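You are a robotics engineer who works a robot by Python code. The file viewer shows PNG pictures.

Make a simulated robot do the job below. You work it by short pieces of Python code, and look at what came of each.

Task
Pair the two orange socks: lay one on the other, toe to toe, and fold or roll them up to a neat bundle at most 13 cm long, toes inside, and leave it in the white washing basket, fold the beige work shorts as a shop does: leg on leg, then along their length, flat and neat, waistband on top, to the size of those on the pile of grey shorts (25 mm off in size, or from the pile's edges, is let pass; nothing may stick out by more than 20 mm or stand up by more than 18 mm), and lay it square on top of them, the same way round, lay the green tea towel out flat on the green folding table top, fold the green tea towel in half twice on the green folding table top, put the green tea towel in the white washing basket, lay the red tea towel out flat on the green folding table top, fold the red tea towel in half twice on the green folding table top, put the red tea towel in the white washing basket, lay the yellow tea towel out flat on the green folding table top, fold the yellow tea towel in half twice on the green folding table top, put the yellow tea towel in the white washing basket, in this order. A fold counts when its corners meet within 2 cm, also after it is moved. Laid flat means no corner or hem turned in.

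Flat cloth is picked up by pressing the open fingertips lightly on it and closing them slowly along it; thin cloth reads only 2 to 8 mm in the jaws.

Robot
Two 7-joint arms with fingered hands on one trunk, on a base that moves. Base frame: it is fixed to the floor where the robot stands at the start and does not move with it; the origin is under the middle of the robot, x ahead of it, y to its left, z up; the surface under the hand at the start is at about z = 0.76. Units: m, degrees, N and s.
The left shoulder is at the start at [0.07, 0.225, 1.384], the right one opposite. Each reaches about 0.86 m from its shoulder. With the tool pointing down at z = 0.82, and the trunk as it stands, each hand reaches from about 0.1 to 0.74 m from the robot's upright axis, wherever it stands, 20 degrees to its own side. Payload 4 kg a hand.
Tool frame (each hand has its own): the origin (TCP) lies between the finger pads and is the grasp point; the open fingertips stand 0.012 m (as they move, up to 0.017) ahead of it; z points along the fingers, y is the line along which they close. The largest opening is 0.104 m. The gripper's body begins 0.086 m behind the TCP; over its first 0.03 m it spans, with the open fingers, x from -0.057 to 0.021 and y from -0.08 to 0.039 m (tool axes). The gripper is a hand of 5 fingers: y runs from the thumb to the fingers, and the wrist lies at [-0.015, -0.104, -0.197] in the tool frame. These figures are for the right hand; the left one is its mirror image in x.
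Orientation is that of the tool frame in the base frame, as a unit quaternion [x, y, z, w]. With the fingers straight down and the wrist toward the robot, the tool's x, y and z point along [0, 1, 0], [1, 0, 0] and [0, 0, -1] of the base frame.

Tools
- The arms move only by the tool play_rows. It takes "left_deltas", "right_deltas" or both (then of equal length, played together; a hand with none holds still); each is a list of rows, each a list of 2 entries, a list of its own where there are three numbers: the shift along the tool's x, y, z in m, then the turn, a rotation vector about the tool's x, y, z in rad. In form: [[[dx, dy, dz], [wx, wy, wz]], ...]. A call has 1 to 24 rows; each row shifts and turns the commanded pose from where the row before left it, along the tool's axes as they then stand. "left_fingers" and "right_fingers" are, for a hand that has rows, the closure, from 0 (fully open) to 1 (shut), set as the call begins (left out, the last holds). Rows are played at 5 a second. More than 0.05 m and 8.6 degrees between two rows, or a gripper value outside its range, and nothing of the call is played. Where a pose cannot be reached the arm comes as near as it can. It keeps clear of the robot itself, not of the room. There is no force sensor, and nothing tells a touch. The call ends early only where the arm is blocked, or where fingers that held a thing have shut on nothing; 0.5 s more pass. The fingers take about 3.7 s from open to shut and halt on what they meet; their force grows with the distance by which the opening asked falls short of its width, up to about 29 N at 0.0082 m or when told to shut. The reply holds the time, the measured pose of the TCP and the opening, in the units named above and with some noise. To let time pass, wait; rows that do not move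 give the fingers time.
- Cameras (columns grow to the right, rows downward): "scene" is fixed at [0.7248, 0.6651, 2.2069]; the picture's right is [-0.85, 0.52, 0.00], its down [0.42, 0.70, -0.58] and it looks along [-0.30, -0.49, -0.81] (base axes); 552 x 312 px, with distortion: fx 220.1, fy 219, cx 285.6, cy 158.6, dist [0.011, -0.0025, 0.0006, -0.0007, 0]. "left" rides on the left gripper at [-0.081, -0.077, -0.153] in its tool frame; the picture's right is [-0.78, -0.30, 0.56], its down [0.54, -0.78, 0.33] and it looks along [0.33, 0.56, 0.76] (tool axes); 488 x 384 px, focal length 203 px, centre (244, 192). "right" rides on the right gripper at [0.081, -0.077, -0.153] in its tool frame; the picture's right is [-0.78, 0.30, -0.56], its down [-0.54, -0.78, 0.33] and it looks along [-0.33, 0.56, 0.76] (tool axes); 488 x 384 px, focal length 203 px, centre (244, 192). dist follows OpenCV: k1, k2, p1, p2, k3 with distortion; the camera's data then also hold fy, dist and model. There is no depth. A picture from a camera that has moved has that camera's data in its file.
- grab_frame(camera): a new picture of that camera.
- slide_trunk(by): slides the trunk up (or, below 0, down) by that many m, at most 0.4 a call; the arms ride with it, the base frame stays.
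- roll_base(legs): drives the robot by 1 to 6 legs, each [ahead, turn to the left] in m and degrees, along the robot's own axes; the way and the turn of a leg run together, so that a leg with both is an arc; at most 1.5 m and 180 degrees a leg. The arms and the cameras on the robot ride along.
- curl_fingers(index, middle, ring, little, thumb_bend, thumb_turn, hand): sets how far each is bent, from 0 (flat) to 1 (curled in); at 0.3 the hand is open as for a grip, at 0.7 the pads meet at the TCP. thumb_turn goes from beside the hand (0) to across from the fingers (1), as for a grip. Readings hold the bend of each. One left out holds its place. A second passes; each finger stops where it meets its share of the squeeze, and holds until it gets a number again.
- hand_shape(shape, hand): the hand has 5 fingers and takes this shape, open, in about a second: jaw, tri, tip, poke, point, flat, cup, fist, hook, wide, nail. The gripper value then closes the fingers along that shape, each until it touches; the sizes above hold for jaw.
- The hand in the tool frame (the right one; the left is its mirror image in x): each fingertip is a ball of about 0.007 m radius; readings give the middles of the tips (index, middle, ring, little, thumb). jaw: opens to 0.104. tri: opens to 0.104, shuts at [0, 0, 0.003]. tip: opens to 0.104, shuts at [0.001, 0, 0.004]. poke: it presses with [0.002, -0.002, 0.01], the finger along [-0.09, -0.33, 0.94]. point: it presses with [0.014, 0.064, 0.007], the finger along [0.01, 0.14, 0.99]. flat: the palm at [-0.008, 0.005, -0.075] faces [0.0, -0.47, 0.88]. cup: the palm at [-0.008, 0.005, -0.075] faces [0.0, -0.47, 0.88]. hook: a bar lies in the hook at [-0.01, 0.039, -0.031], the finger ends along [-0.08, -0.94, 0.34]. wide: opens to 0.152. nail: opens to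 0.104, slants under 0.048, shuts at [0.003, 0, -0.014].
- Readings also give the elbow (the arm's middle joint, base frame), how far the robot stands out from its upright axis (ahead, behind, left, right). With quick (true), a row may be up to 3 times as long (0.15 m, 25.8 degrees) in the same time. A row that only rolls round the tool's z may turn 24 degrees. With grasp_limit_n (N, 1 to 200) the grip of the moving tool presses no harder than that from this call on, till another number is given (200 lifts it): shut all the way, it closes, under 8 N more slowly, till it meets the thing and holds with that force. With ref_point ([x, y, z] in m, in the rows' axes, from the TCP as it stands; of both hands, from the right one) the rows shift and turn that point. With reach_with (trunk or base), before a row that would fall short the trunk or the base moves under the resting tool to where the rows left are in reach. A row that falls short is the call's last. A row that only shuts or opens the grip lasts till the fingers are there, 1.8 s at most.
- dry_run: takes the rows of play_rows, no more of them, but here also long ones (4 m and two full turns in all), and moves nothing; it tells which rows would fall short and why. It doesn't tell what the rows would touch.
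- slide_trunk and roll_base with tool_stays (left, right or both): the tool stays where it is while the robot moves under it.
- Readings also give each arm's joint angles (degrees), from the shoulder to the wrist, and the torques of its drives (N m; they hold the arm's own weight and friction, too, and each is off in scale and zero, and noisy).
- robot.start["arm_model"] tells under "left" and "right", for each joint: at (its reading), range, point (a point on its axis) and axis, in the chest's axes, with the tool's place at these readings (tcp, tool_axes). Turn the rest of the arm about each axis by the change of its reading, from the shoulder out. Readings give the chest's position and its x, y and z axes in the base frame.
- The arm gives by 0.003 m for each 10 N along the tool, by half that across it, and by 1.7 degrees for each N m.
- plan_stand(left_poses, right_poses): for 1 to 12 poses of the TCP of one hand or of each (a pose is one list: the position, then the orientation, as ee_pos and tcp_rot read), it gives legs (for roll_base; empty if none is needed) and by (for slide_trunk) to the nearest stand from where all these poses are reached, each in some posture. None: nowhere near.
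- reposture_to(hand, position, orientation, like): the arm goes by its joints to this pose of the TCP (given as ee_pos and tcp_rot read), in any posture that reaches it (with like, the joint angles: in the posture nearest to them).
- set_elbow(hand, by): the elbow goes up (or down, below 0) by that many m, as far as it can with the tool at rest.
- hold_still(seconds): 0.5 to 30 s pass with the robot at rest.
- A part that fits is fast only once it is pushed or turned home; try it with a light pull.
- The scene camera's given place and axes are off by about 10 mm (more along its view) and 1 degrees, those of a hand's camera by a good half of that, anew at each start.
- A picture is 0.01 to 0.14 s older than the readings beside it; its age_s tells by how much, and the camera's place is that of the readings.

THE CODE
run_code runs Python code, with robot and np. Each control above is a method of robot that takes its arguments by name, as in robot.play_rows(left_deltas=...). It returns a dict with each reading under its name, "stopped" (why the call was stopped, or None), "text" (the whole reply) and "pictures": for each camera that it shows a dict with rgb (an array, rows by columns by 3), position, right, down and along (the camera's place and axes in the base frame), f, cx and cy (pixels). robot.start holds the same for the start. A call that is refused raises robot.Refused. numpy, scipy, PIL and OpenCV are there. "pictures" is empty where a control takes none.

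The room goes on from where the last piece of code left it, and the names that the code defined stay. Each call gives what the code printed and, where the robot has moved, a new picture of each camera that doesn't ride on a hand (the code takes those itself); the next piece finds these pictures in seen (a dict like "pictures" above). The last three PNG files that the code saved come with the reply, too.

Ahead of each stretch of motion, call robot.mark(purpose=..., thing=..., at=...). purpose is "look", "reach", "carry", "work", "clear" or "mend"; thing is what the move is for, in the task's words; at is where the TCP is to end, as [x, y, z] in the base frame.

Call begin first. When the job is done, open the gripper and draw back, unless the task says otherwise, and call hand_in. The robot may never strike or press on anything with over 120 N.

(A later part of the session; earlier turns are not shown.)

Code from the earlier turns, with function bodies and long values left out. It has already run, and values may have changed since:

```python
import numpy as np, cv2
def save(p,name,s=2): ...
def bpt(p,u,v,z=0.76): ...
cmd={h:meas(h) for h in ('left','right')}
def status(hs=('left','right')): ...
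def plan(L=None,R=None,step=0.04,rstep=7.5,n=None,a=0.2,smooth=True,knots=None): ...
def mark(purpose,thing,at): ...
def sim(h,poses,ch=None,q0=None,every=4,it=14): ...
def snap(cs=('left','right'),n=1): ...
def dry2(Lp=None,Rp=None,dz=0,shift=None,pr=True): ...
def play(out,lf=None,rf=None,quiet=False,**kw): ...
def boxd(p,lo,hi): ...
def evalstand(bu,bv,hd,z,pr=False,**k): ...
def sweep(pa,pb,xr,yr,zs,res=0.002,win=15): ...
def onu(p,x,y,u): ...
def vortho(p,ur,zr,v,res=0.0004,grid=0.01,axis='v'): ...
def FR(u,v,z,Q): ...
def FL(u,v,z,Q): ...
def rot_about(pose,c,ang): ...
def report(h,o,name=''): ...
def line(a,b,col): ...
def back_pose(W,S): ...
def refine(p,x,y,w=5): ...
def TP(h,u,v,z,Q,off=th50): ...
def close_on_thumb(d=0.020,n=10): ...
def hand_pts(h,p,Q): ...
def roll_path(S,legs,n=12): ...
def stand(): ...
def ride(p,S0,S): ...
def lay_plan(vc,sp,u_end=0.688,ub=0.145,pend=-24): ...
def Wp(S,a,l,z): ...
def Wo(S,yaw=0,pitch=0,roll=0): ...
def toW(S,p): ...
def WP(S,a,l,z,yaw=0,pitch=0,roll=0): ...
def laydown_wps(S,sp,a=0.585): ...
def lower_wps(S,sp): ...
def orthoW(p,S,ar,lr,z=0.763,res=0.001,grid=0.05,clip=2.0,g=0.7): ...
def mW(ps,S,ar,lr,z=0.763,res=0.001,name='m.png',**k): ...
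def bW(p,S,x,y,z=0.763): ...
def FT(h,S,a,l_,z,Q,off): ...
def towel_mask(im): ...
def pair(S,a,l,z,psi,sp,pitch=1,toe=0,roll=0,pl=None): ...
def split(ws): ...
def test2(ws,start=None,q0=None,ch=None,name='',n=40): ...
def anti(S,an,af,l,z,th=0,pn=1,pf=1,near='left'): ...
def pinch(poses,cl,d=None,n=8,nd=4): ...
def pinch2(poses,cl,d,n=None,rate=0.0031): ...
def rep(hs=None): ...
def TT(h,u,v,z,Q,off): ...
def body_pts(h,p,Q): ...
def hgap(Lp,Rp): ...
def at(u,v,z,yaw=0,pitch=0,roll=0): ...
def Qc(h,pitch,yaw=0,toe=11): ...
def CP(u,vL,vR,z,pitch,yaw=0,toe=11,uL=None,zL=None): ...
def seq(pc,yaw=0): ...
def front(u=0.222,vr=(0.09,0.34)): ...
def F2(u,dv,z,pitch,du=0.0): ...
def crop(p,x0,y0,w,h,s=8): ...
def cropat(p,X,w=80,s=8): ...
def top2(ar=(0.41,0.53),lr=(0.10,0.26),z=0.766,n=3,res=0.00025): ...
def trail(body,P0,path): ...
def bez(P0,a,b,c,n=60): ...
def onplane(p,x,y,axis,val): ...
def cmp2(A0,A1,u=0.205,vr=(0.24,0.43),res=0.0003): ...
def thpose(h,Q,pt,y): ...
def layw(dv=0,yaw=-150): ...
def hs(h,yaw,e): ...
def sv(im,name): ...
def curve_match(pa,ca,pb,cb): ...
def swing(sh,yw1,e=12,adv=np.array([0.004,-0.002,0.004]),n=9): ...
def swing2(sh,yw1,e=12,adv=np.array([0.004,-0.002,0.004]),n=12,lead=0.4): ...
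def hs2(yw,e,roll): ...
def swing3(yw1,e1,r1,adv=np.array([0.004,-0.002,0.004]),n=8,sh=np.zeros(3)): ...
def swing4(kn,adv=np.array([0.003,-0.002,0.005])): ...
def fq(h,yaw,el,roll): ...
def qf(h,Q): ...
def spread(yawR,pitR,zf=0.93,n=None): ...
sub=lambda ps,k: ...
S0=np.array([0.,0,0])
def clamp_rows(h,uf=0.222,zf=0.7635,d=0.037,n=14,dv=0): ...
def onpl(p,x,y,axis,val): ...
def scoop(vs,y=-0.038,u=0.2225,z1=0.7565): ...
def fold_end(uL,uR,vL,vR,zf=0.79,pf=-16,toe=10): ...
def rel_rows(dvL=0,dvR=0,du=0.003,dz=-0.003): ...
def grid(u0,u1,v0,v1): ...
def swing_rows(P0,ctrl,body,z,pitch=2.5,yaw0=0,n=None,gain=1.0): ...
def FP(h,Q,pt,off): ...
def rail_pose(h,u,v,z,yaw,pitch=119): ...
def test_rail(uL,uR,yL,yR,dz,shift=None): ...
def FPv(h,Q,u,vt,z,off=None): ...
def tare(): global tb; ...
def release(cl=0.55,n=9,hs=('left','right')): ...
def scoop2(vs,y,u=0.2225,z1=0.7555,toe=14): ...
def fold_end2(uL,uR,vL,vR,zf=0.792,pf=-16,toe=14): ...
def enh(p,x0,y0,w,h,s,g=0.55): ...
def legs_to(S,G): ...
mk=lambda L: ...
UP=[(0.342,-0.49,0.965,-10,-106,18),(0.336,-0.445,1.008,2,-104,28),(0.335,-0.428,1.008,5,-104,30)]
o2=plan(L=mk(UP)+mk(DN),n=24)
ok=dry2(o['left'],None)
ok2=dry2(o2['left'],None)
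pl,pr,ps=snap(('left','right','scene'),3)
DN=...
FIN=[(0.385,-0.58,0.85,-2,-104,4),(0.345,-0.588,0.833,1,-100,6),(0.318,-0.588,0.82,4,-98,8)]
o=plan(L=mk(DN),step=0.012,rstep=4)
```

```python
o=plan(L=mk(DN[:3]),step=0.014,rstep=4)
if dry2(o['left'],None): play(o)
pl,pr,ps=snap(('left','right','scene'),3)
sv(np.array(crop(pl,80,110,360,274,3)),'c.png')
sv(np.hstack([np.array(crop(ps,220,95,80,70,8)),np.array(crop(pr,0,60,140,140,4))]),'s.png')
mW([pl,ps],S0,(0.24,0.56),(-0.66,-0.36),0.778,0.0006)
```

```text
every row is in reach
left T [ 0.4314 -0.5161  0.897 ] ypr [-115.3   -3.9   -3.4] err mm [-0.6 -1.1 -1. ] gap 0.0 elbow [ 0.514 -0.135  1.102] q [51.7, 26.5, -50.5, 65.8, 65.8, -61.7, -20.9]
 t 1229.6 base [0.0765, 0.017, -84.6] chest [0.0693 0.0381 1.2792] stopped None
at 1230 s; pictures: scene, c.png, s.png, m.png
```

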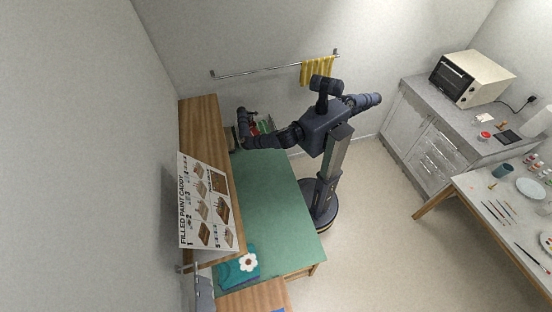

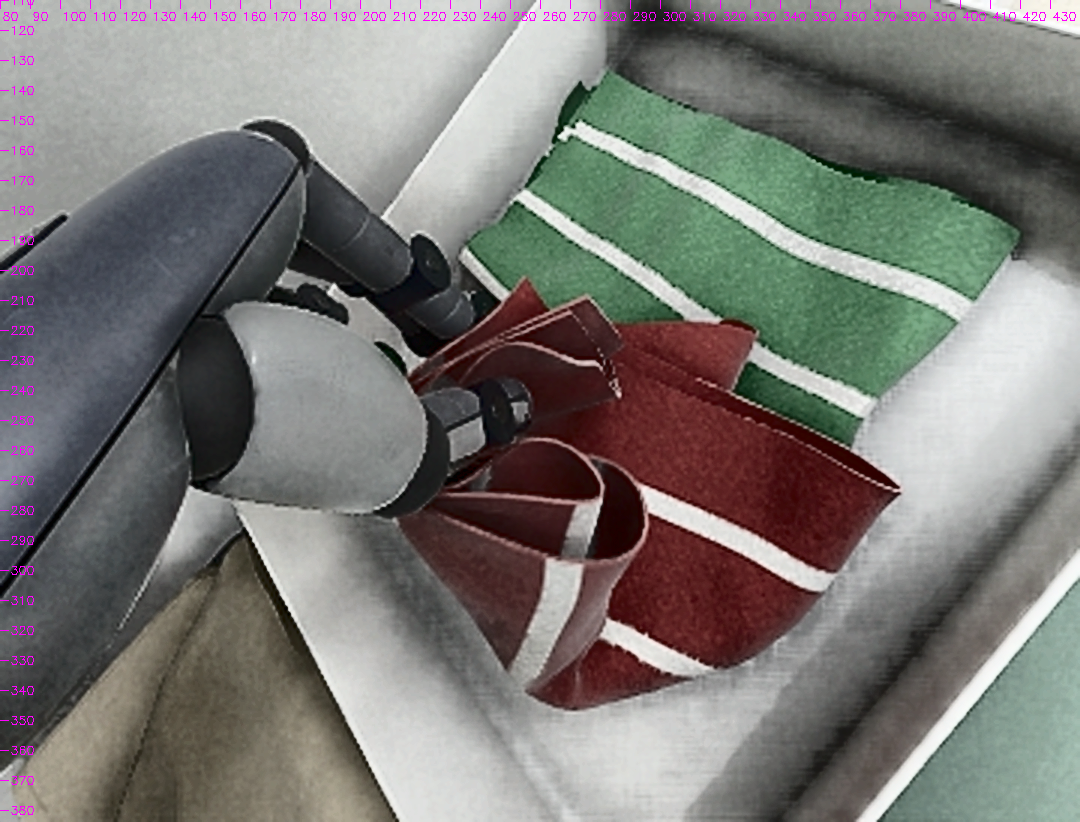

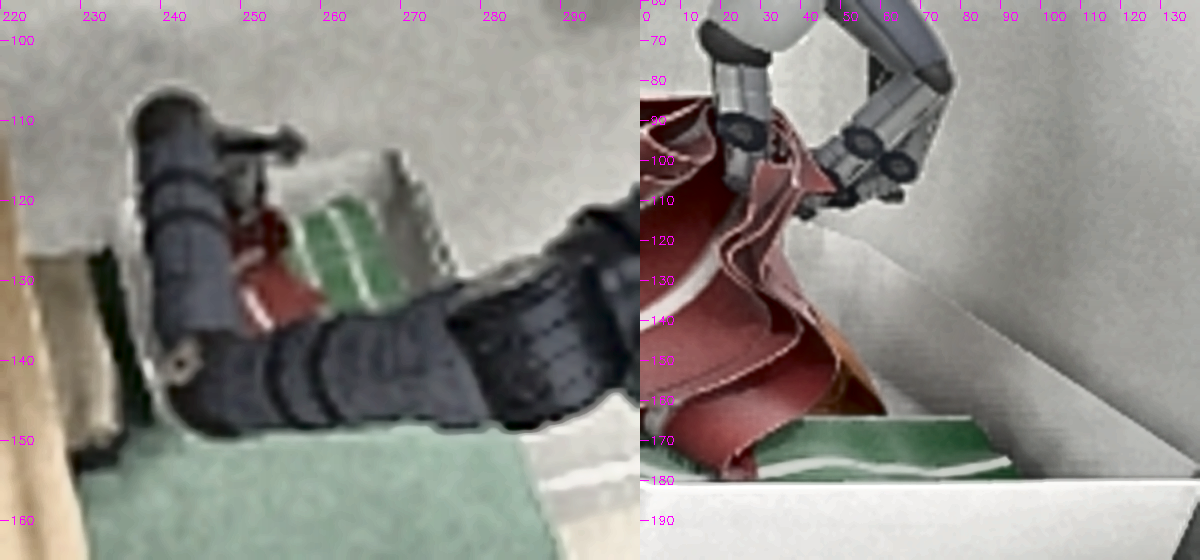

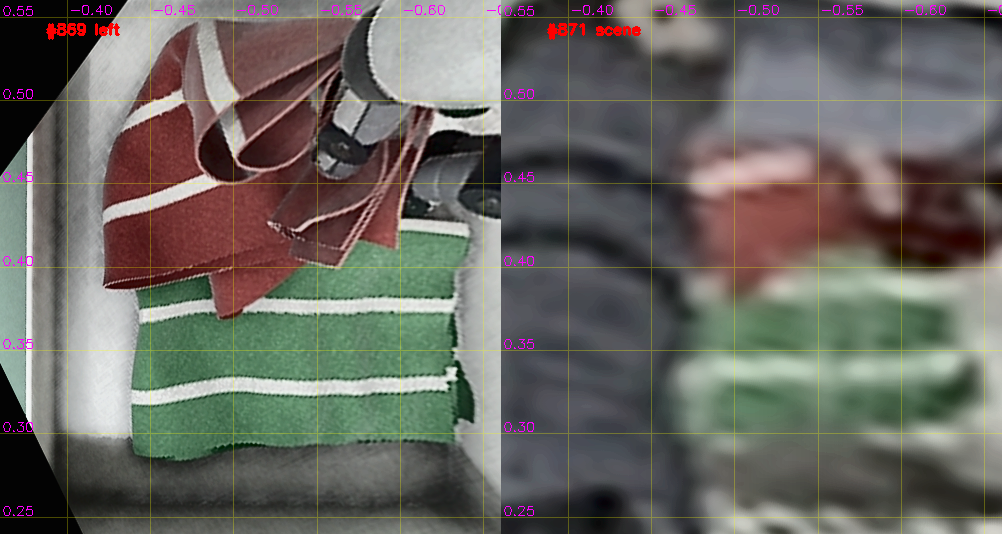

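```python
UP=[(0.405,-0.485,0.975,-2,-110,14),(0.37,-0.44,1.058,2,-104,25),(0.35,-0.375,1.068,4,-100,30),(0.346,-0.342,1.04,4,-100,30),(0.346,-0.340,0.985,4,-100,30)]
ARC=[(0.346,-0.39,0.982,2,-104,30),(0.345,-0.452,0.963,-4,-112,30),(0.343,-0.495,0.924,-10,-116,27),(0.340,-0.522,0.884,-12,-112,22)]
FIN=[(0.331,-0.557,0.853,-6,-104,14),(0.321,-0.590,0.822,2,-97,8)]
o=plan(L=mk(UP),step=0.016,rstep=3.5)
o2=plan(L=mk(UP)+mk(ARC)+mk(FIN),n=24)
mark('mend','red tea towel',UP[-1][:3])
ok=dry2(o['left'],None); ok2=dry2(o2['left'],None)
q=sim('left',o['left'],every=6)
if ok and ok2: play(o)
pl,pr,ps=snap(('left','right','scene'),3)
sv(np.array(crop(pl,100,110,340,274,3)),'c.png')
sv(np.array(crop(ps,220,100,80,70,8)),'s.png')
```

```text
every row is in reach
   every row is in reach
0 [ 0.43 -0.51  0.9 ] [-115.   -4.   -3.] err 0.000 [ 52.  27. -51.  67.  66. -62. -20.] elb [ 0.52 -0.13  1.1 ] wr [ 0.49 -0.44  1.1 ]
6 [ 0.42 -0.5   0.94] [-112.   -3.   -9.] err 0.000 [ 53.  31. -50.  75.  71. -65. -11.] elb [ 0.53 -0.12  1.11] wr [ 0.5  -0.43  1.14]
12 [ 0.39 -0.47  1.02] [-108.   -0.  -19.] err 0.000 [ 54.  38. -49.  88.  78. -67.   4.] elb [ 0.56 -0.1   1.13] wr [ 0.49 -0.39  1.2 ]
18 [ 0.36 -0.42  1.06] [-103.    3.  -27.] err 0.000 [ 51.  47. -47. 104.  83. -63.  18.] elb [ 0.59 -0.05  1.14] wr [ 0.49 -0.33  1.23]
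24 [ 0.35 -0.34  1.05] [-100.    4.  -30.] err 0.000 [ 40.  60. -45. 120.  82. -53.  25.] elb [0.61 0.03 1.15] wr [ 0.48 -0.25  1.2 ]
30 [ 0.35 -0.34  0.99] [-100.    4.  -30.] err 0.000 [ 33.  59. -47. 118.  78. -46.  21.] elb [0.6  0.04 1.13] wr [ 0.48 -0.25  1.15]
32 [ 0.35 -0.34  0.98] [-100.    4.  -30.] err 0.000 [ 33.  59. -47. 117.  78. -46.  20.] elb [0.6  0.04 1.13] wr [ 0.48 -0.25  1.14]
left T [ 0.3461 -0.3403  0.9845] ypr [-100.     3.8  -30. ] err mm [ 0.1 -0.3 -0.5] gap 0.0 elbow [0.575 0.043 1.09 ] q [22.7, 51.6, -32.9, 116.8, 74.8, -55.0, 17.2]
 t 1237.0 base [0.0765, 0.017, -84.6] chest [0.0696 0.0384 1.2807] stopped None
at 1238 s; pictures: scene, c.png, s.png
```

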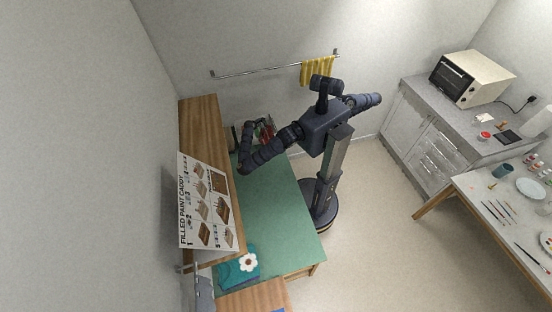

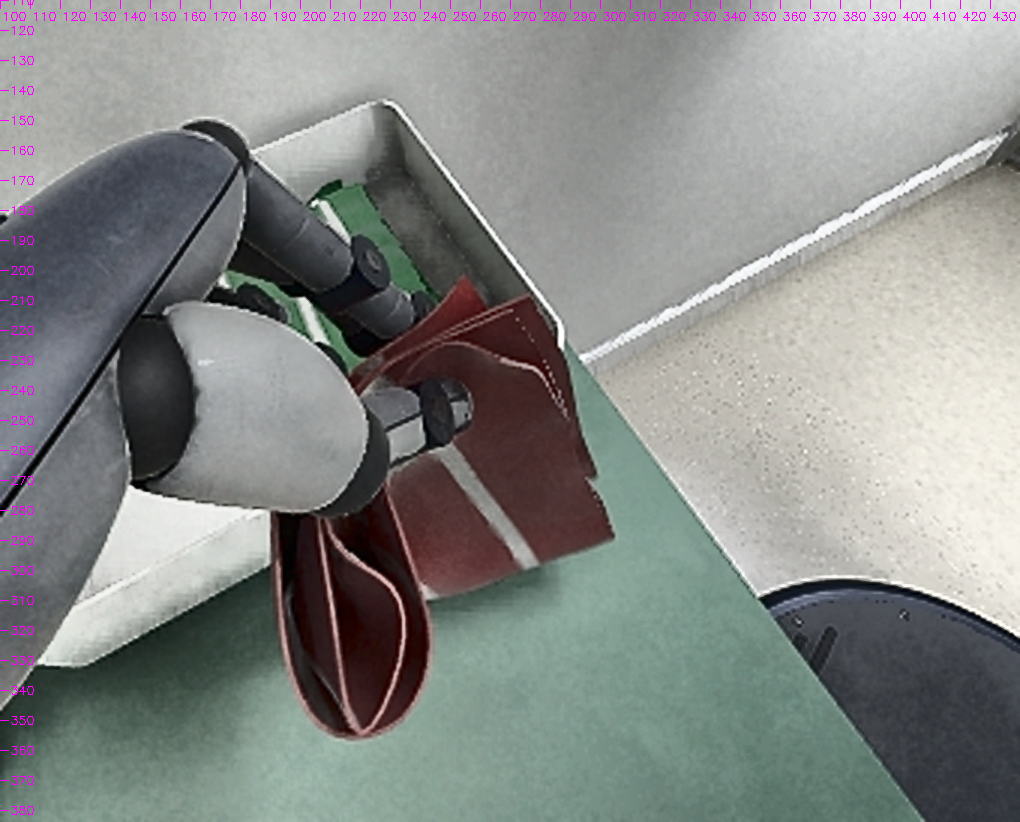

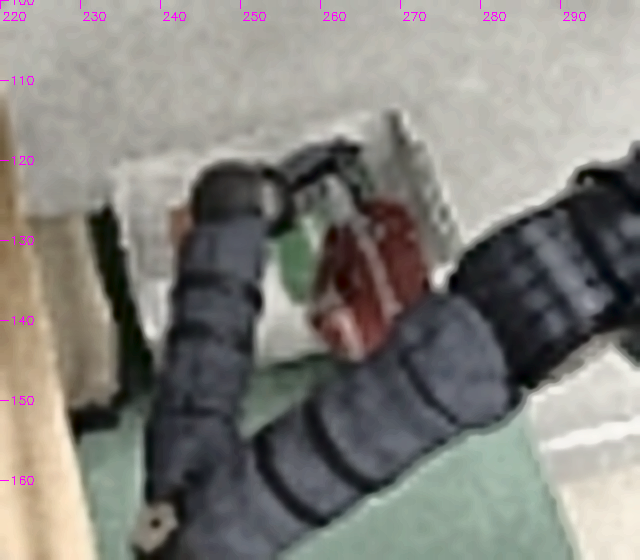

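```python
ARC=[(0.348,-0.39,0.978,2,-106,30),(0.352,-0.450,0.958,-4,-118,32),(0.352,-0.492,0.920,-10,-124,32),(0.348,-0.517,0.882,-12,-120,28)]
o=plan(L=mk(ARC),step=0.014,rstep=4)
mark('carry','red tea towel',FIN[-1][:3])
if dry2(o['left'],None): play(o)
pl,pr,ps=snap(('left','right','scene'),3)
sv(np.array(crop(pl,100,110,380,274,3)),'c.png')
sv(np.hstack([np.array(crop(ps,220,95,80,70,8)),np.array(crop(pr,0,60,140,140,4))]),'s.png')
mW([pl,ps],S0,(0.22,0.52),(-0.66,-0.32),0.84,0.0006)
```

```text
every row is in reach
left T [ 0.3478 -0.5179  0.8805] ypr [-120.1  -12.   -28.1] err mm [-0.2 -0.9 -1.5] gap 0.0 elbow [ 0.438 -0.209  1.125] q [59.4, 9.0, -49.1, 33.0, 80.8, -74.0, -29.6]
 t 1242.3 base [0.0765, 0.017, -84.6] chest [0.0695 0.0383 1.2807] stopped None
at 1243 s; pictures: scene, c.png, s.png, m.png
```

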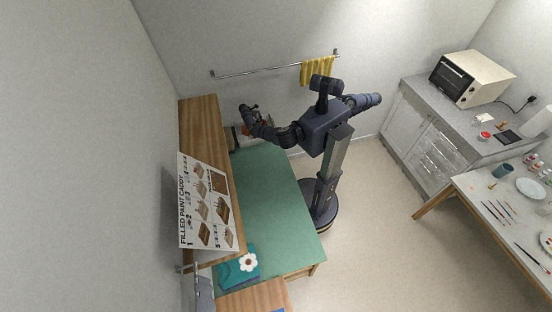

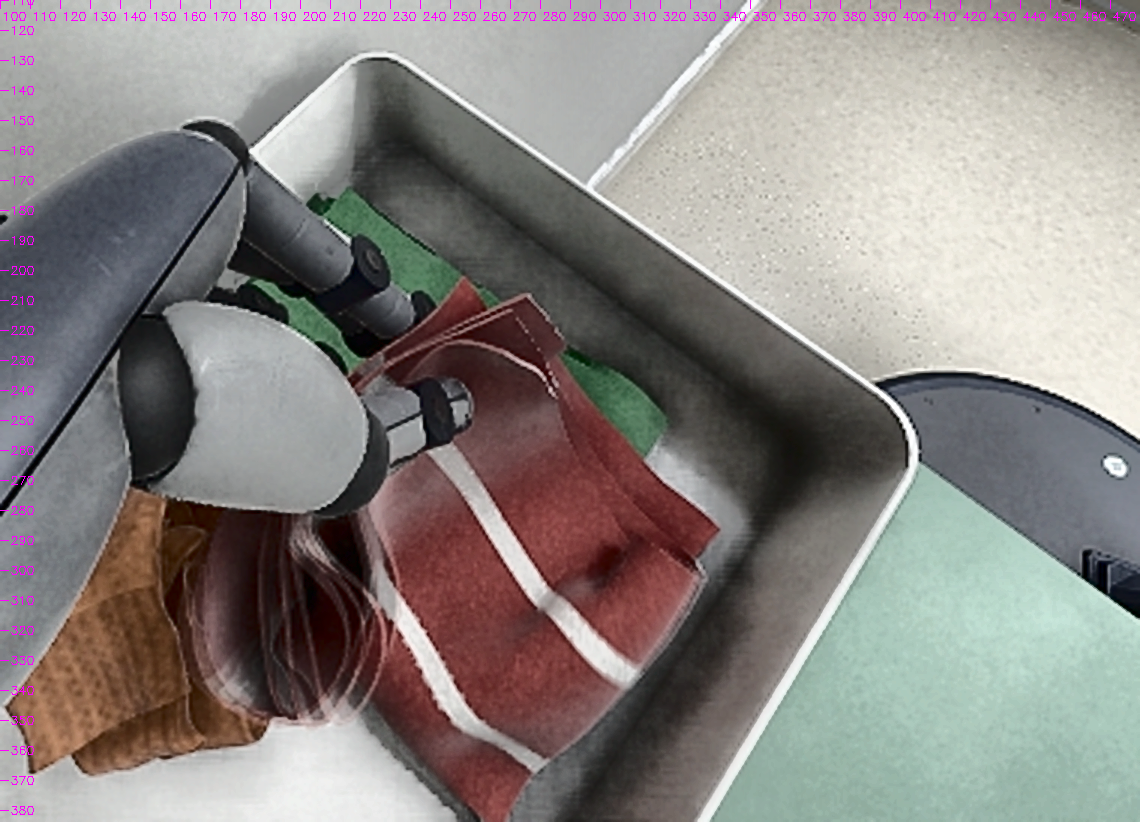

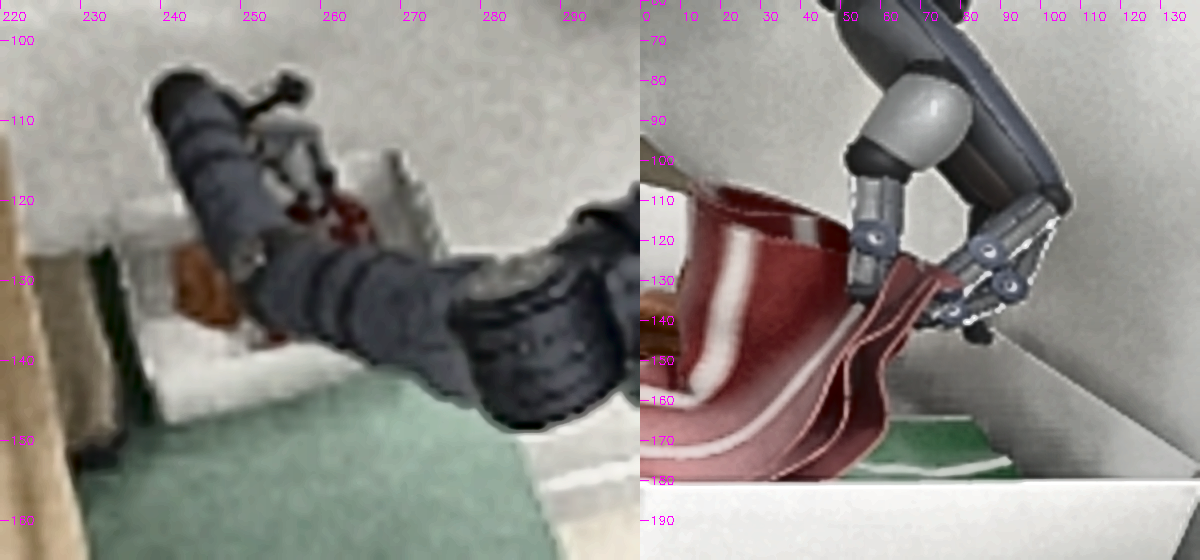

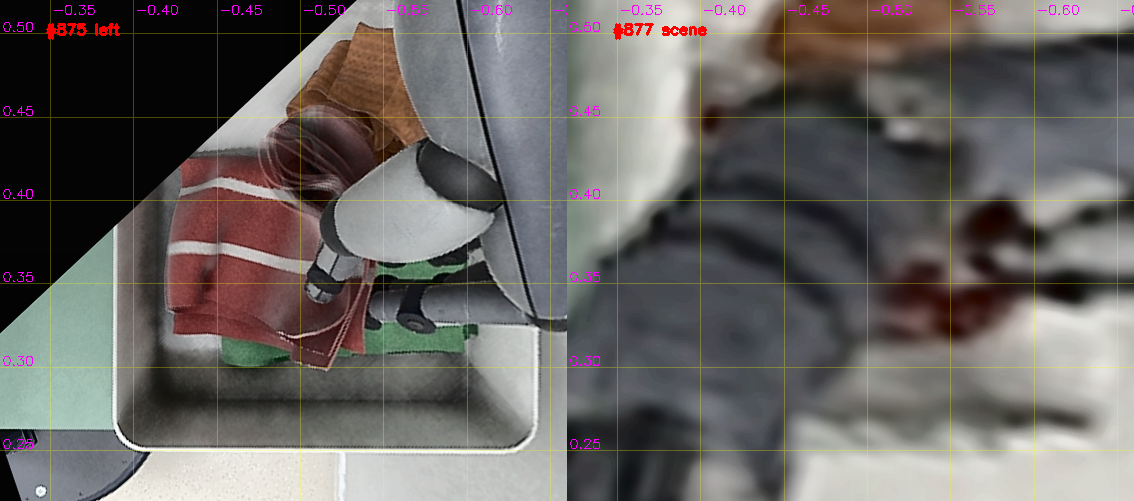

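```python
pl,pr_=snap(('left','right'),3)
ps,=snap(('scene',),3)
sv(enh(pl,0,0,488,384,2,0.7),'a.png'); sv(enh(pr_,0,0,488,384,2,0.7),'b.png'); save(ps,'c.png',2)
status()
```

```text
left T [ 0.3478 -0.5179  0.8805] ypr [-120.1  -12.   -28.1] err mm [-0.2 -0.9 -1.5] gap 0.0 elbow [ 0.438 -0.209  1.125] q [59.4, 9.0, -49.1, 33.0, 80.8, -74.0, -29.6]
right T [-0.0413 -0.3978  0.9491] ypr [-69.8  44.9  11.1] err mm [ 0.2 -1.  -0.5] gap 0.066 elbow [-0.422 -0.182  1.177] q [-24.9, 73.3, -41.2, 132.0, -76.3, -55.4, 128.4]
 t 1242.3 base [0.0765, 0.017, -84.6] chest [0.0695 0.0383 1.2807] stopped None
at 1243 s; pictures: a.png, b.png, c.png
```

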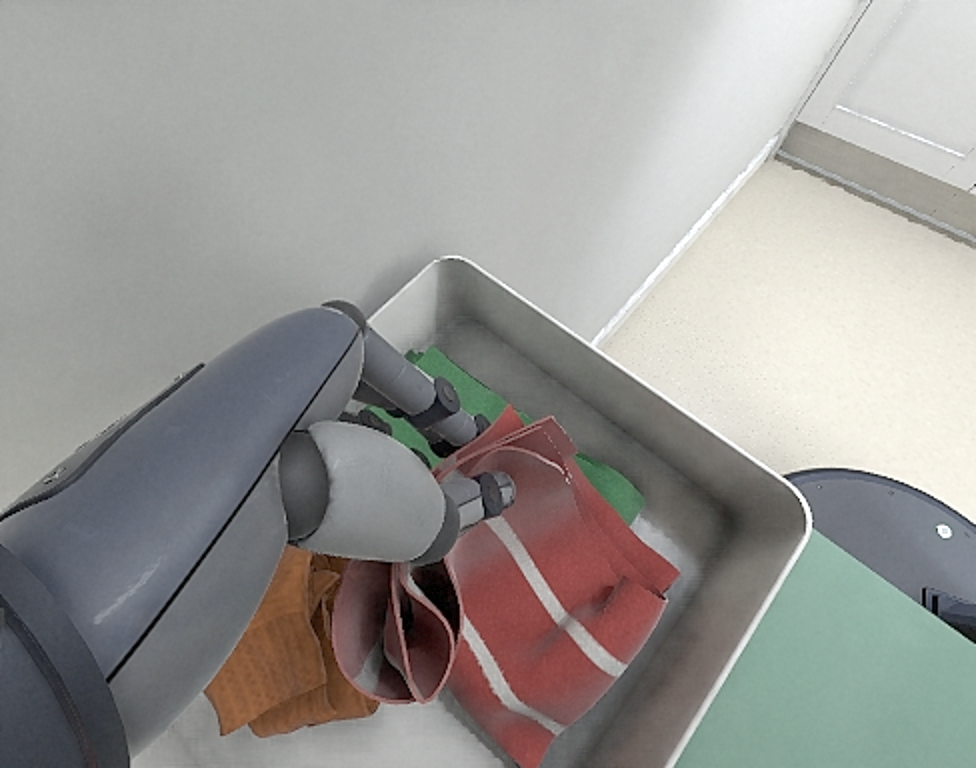

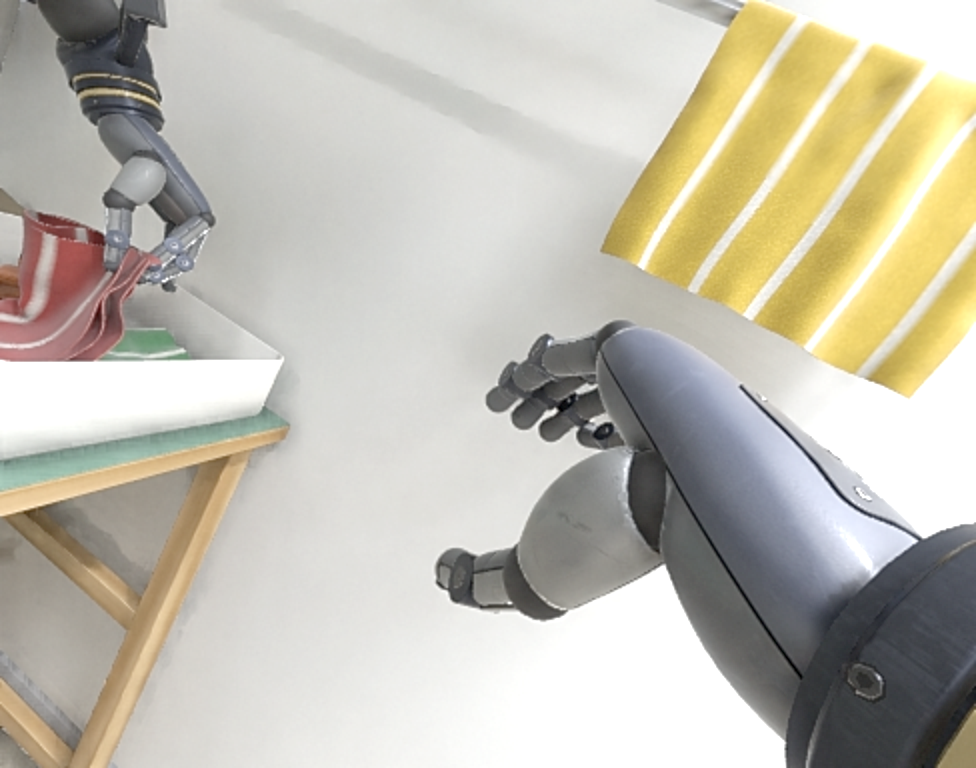

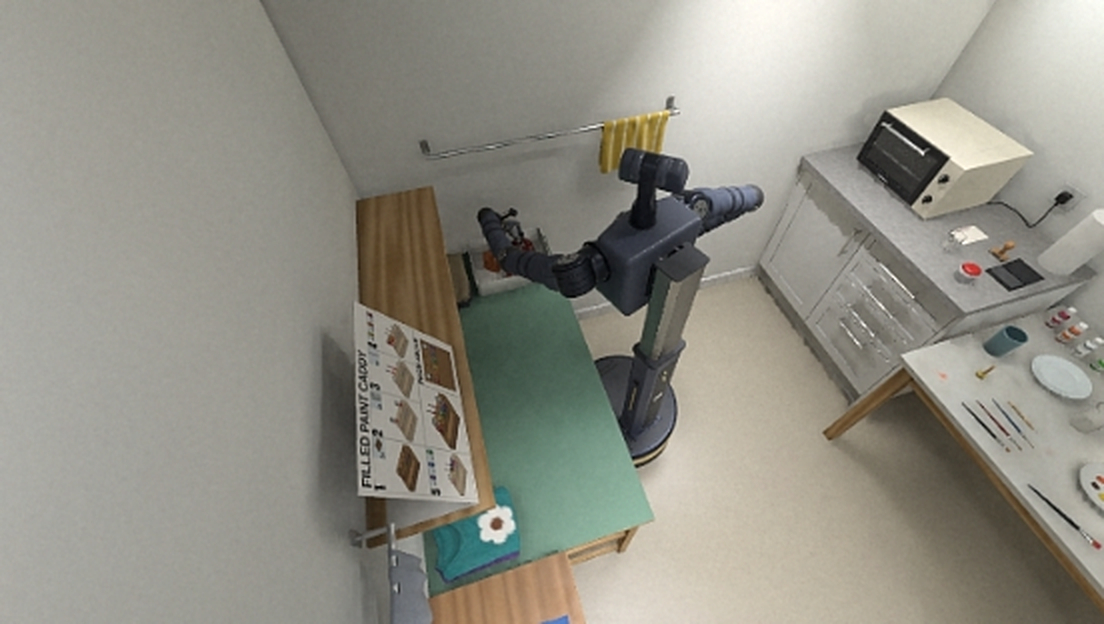

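```python
mark('carry','red tea towel',(0.325,-0.59,0.82))
o=plan(mk([(0.342,-0.555,0.856,-8,-112,20)]),None,step=0.016,rstep=4)
print(len(o['left']))
if dry2(o['left']):
    play(o)
pl,pr_=snap(('left','right'),3)
sv(enh(pl,100,130,300,254,3,0.7),'a.png'); sv(enh(pr_,0,60,200,180,4,0.7),'b.png')
```

```text
3
   every row is in reach
left T [ 0.341  -0.556   0.8549] ypr [-112.3   -8.3  -20.5] err mm [-1.  -1.  -1.1] gap 0.0 elbow [ 0.422 -0.214  1.119] q [58.5, 6.0, -49.9, 30.8, 75.8, -61.5, -27.3]
 t 1243.7 base [0.0765, 0.017, -84.6] chest [0.0692 0.038  1.2807] stopped None
at 1244 s; pictures: scene, a.png, b.png
```

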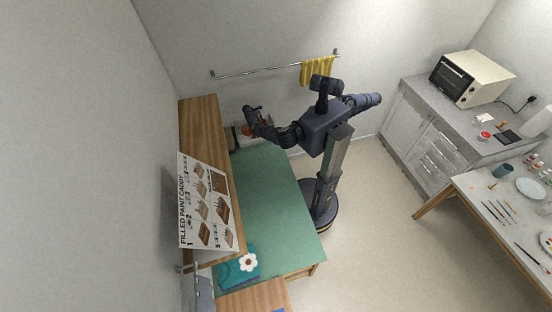

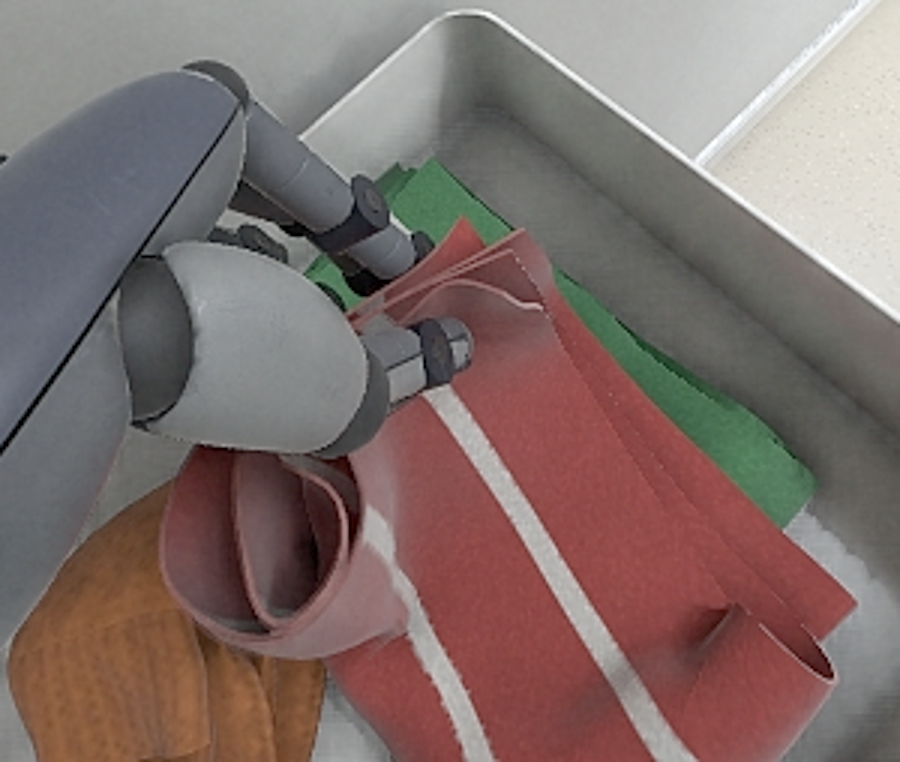

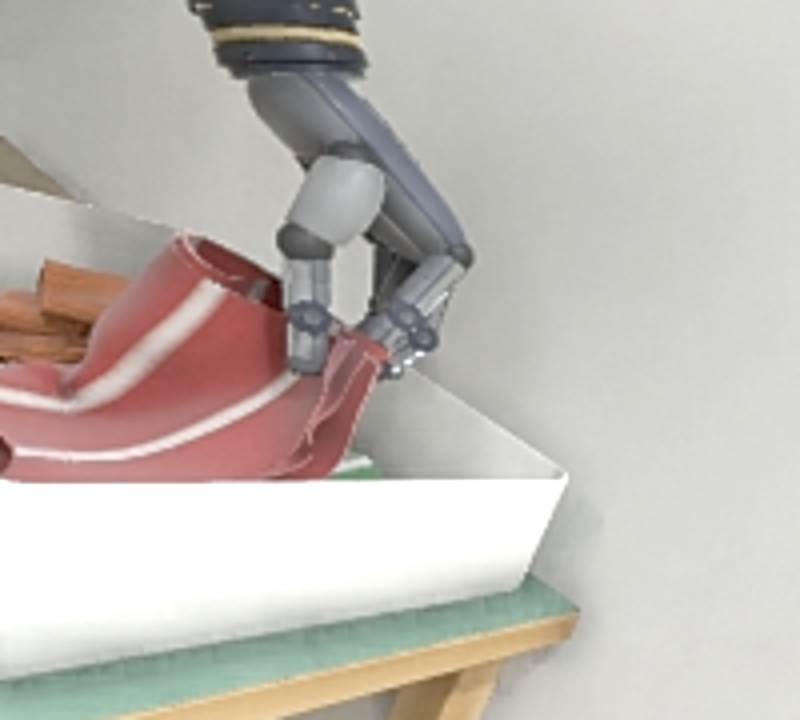

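```python
o=plan(mk([(0.326,-0.586,0.826,1,-101,10)]),None,step=0.014,rstep=4)
print(len(o['left']))
if dry2(o['left']):
    play(o)
pl,pr_=snap(('left','right'),3)
sv(enh(pl,100,130,300,254,3,0.7),'a.png'); sv(enh(pr_,0,60,200,180,4,0.7),'b.png')
```

```text
6
   every row is in reach
left T [ 0.3253 -0.5865  0.8246] ypr [-101.4    0.9  -10.2] err mm [-0.7 -0.5 -1.4] gap 0.0 elbow [ 0.425 -0.191  1.088] q [52.3, 8.3, -57.1, 43.7, 61.3, -41.9, -7.3]
 t 1245.7 base [0.0765, 0.017, -84.6] chest [0.0695 0.0383 1.2803] stopped None
at 1246 s; pictures: scene, a.png, b.png
```

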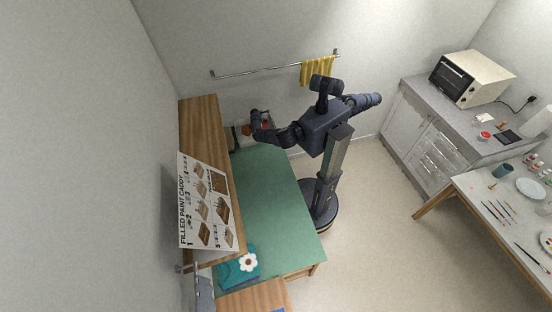

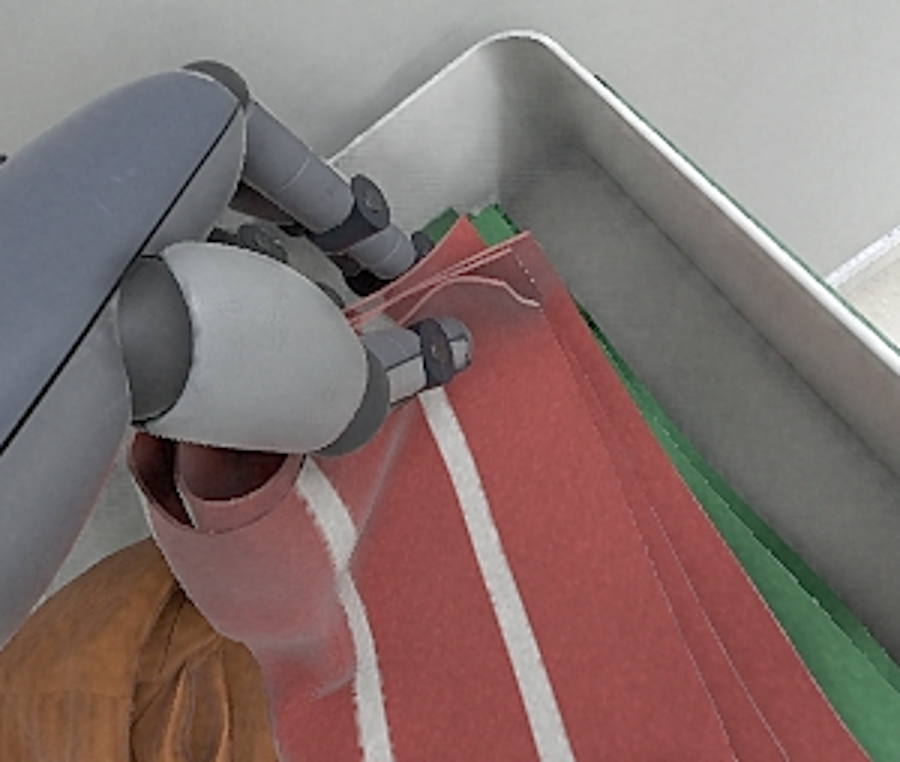

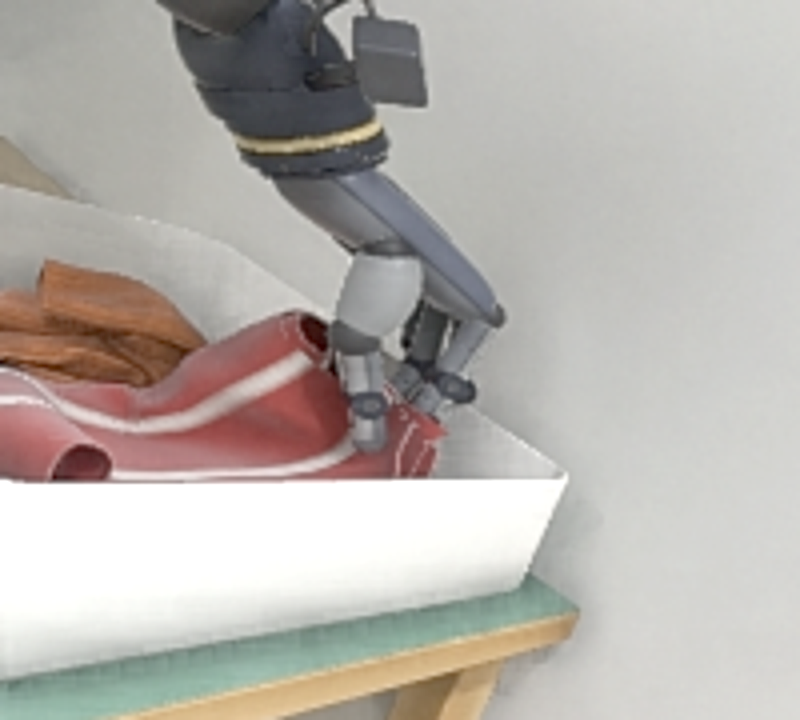

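```python
sv(enh(pl,0,0,488,384,2,0.7),'c.png')
p0,Q0=cmd['left']
mark('clear','red tea towel',p0+[0,-0.013,0.05])
seq=[(p0+np.array(d),Q0) for d in ([0,-0.002,0.001],[0,-0.005,0.002],[0,-0.008,0.004],[0,-0.011,0.008],[0,-0.013,0.015],[0,-0.013,0.026],[0,-0.012,0.040],[0,-0.010,0.055],[0,-0.008,0.065])]
if dry2(seq):
    play({'left':seq},lf=0.66)
pl,pr_=snap(('left','right'),3)
sv(enh(pl,100,130,300,254,3,0.7),'a.png'); sv(enh(pr_,0,60,200,180,4,0.7),'b.png')
```

```text
every row is in reach
left T [ 0.326  -0.5957  0.8901] ypr [-100.9    1.   -10.1] err mm [ 0.  -1.7 -0.9] gap 0.0376 elbow [ 0.446 -0.194  1.106] q [55.8, 11.4, -56.4, 52.8, 58.3, -49.5, 0.8]
 t 1248.0 base [0.0765, 0.017, -84.6] chest [0.0694 0.0382 1.2803] stopped None
at 1248 s; pictures: scene, c.png, a.png, b.png
```

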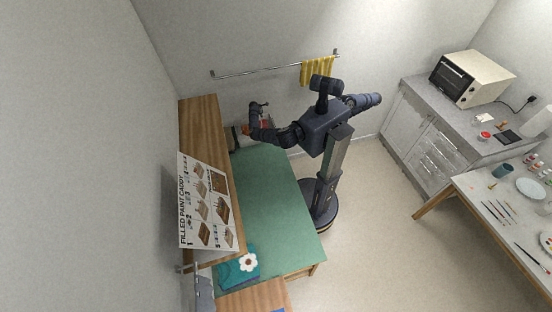

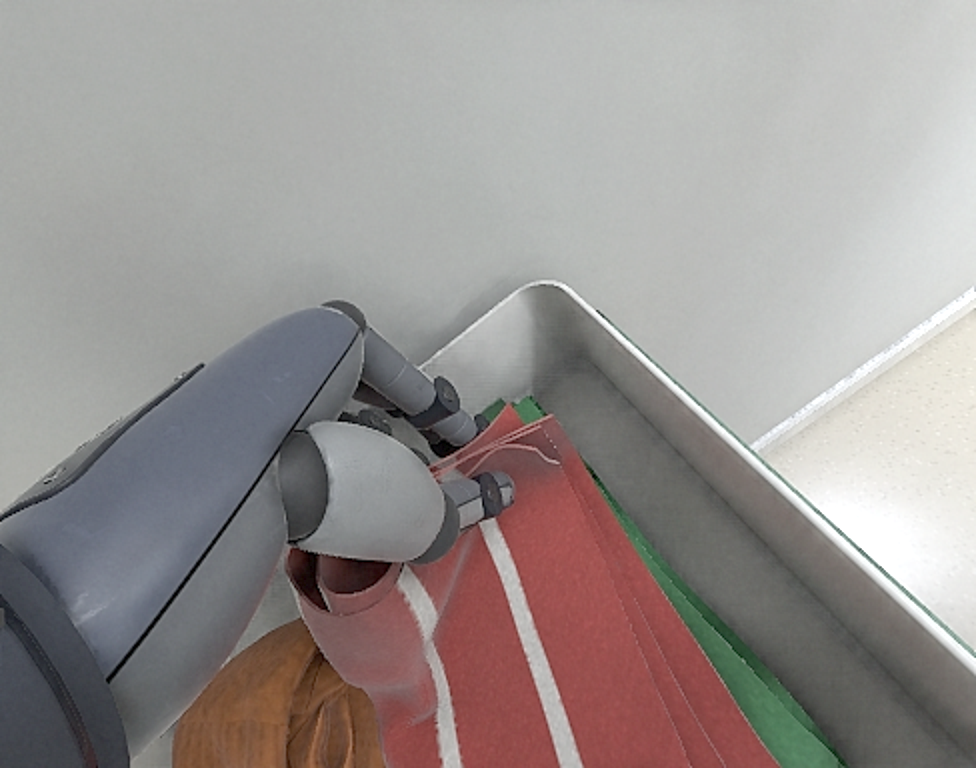

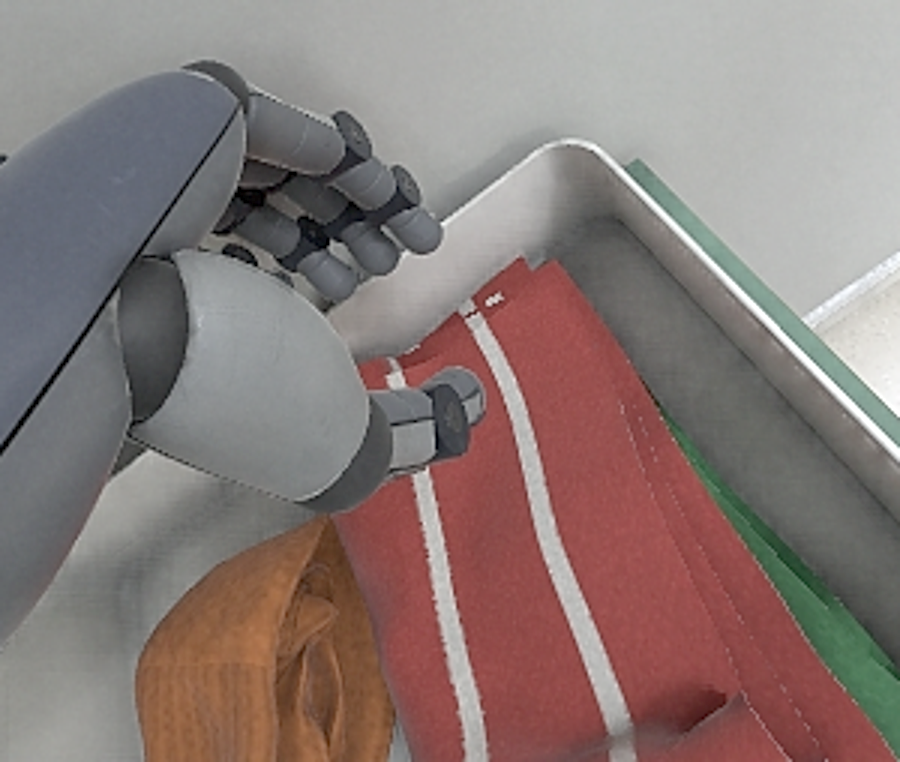

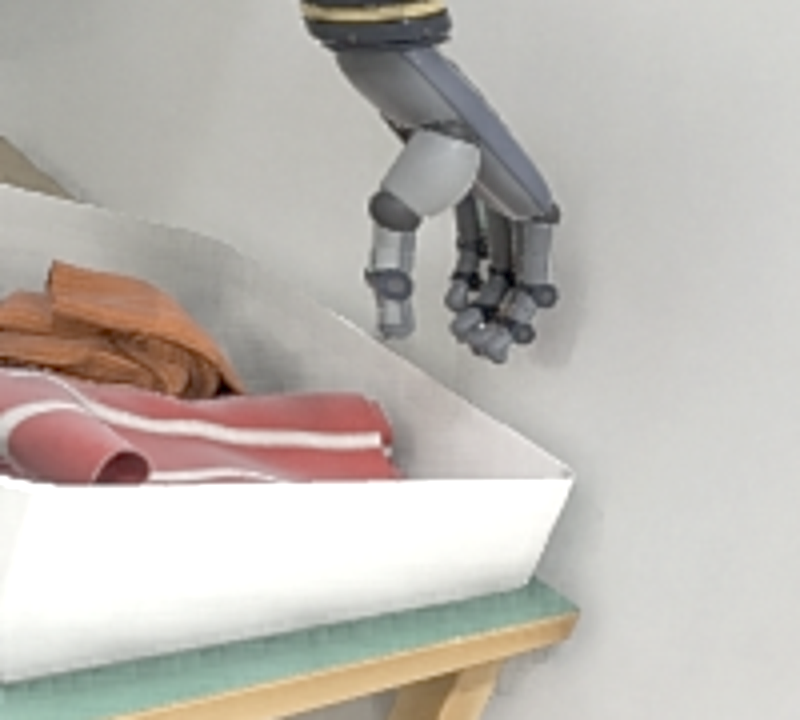

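```python
pl,=snap(('left',),8)
sv(crop(pl,235,195,90,80,10),'a.png'); sv(enh(pl,0,0,488,384,2,0.7),'b.png')
mW([pl],S0,(0.24,0.56),(-0.66,-0.38),0.785,0.0004)
```

```text
at 1248 s; pictures: a.png, b.png, m.png
```

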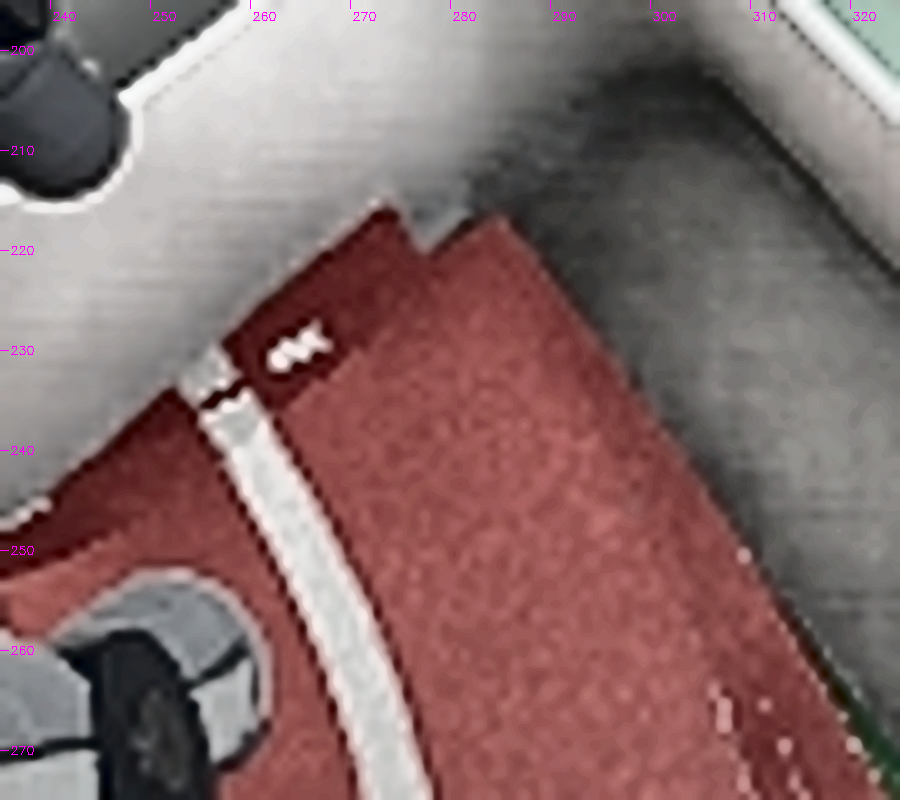

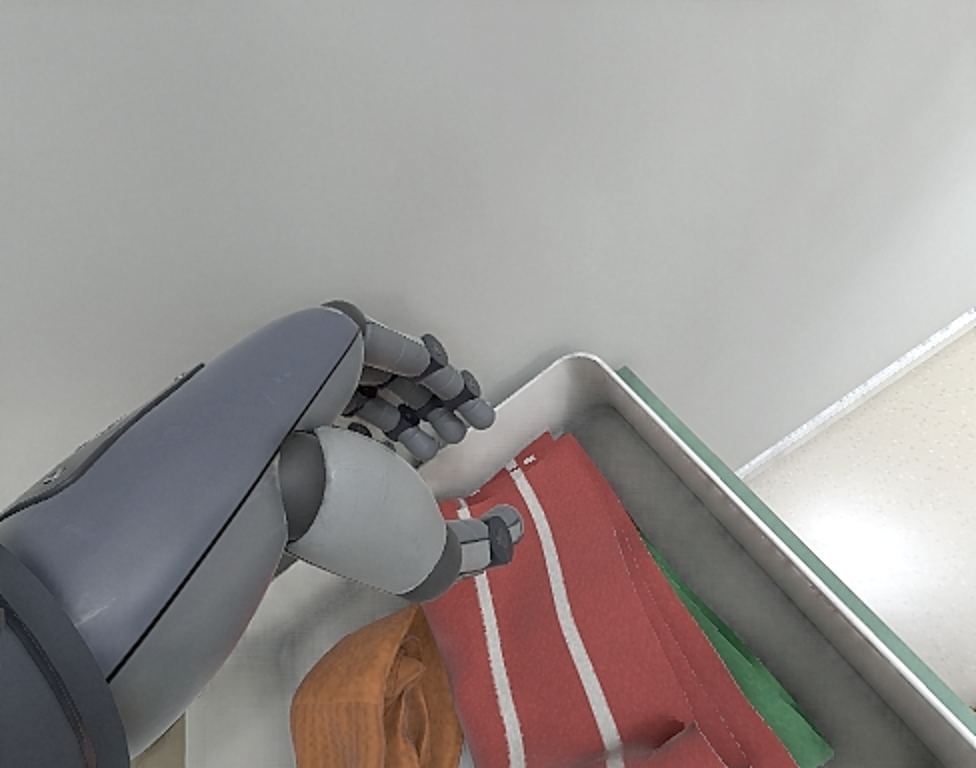

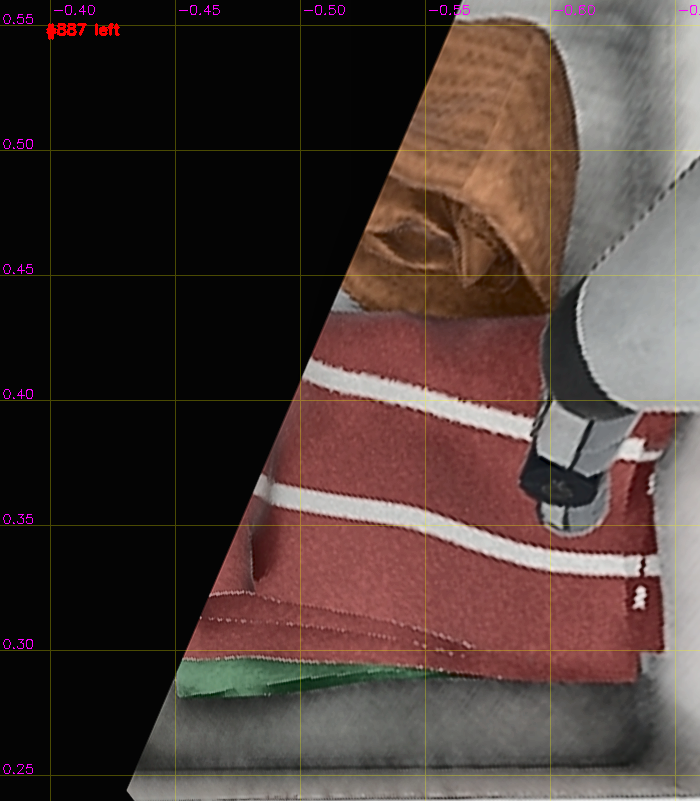

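```python
pA=pl
for nm,(x,y,z) in {'L1':(285,217.3,0.784),'L2':(283,216,0.782),'L4':(273.6,215.2,0.779)}.items(): print(nm,bpt(pA,x,y,z))
mark('clear','red tea towel',(0.29,-0.46,0.93))
o=plan(mk([(0.315,-0.545,0.915,4,-100,10),(0.29,-0.46,0.93,10,-96,10)]),None,step=0.035,rstep=5)
if dry2(o['left']):
    play(o)
pl,=snap(('left',),8); pB=pl
sv(enh(pl,0,0,488,384,2,0.7),'b.png')
mW([pl],S0,(0.24,0.56),(-0.66,-0.38),0.785,0.0004)
```

```text
L1 [ 0.2883 -0.6335  0.784 ]
L2 [ 0.2895 -0.6377  0.782 ]
L4 [ 0.2995 -0.6488  0.779 ]
   every row is in reach
left T [ 0.2898 -0.4606  0.9297] ypr [-95.8  10.  -10.2] err mm [-0.2 -0.6 -0.3] gap 0.0364 elbow [ 0.518 -0.07   1.058] q [37.7, 31.8, -55.1, 104.8, 32.1, -54.9, 36.0]
 t 1249.7 base [0.0765, 0.017, -84.6] chest [0.0694 0.038  1.2796] stopped None
at 1250 s; pictures: scene, b.png, m.png
```

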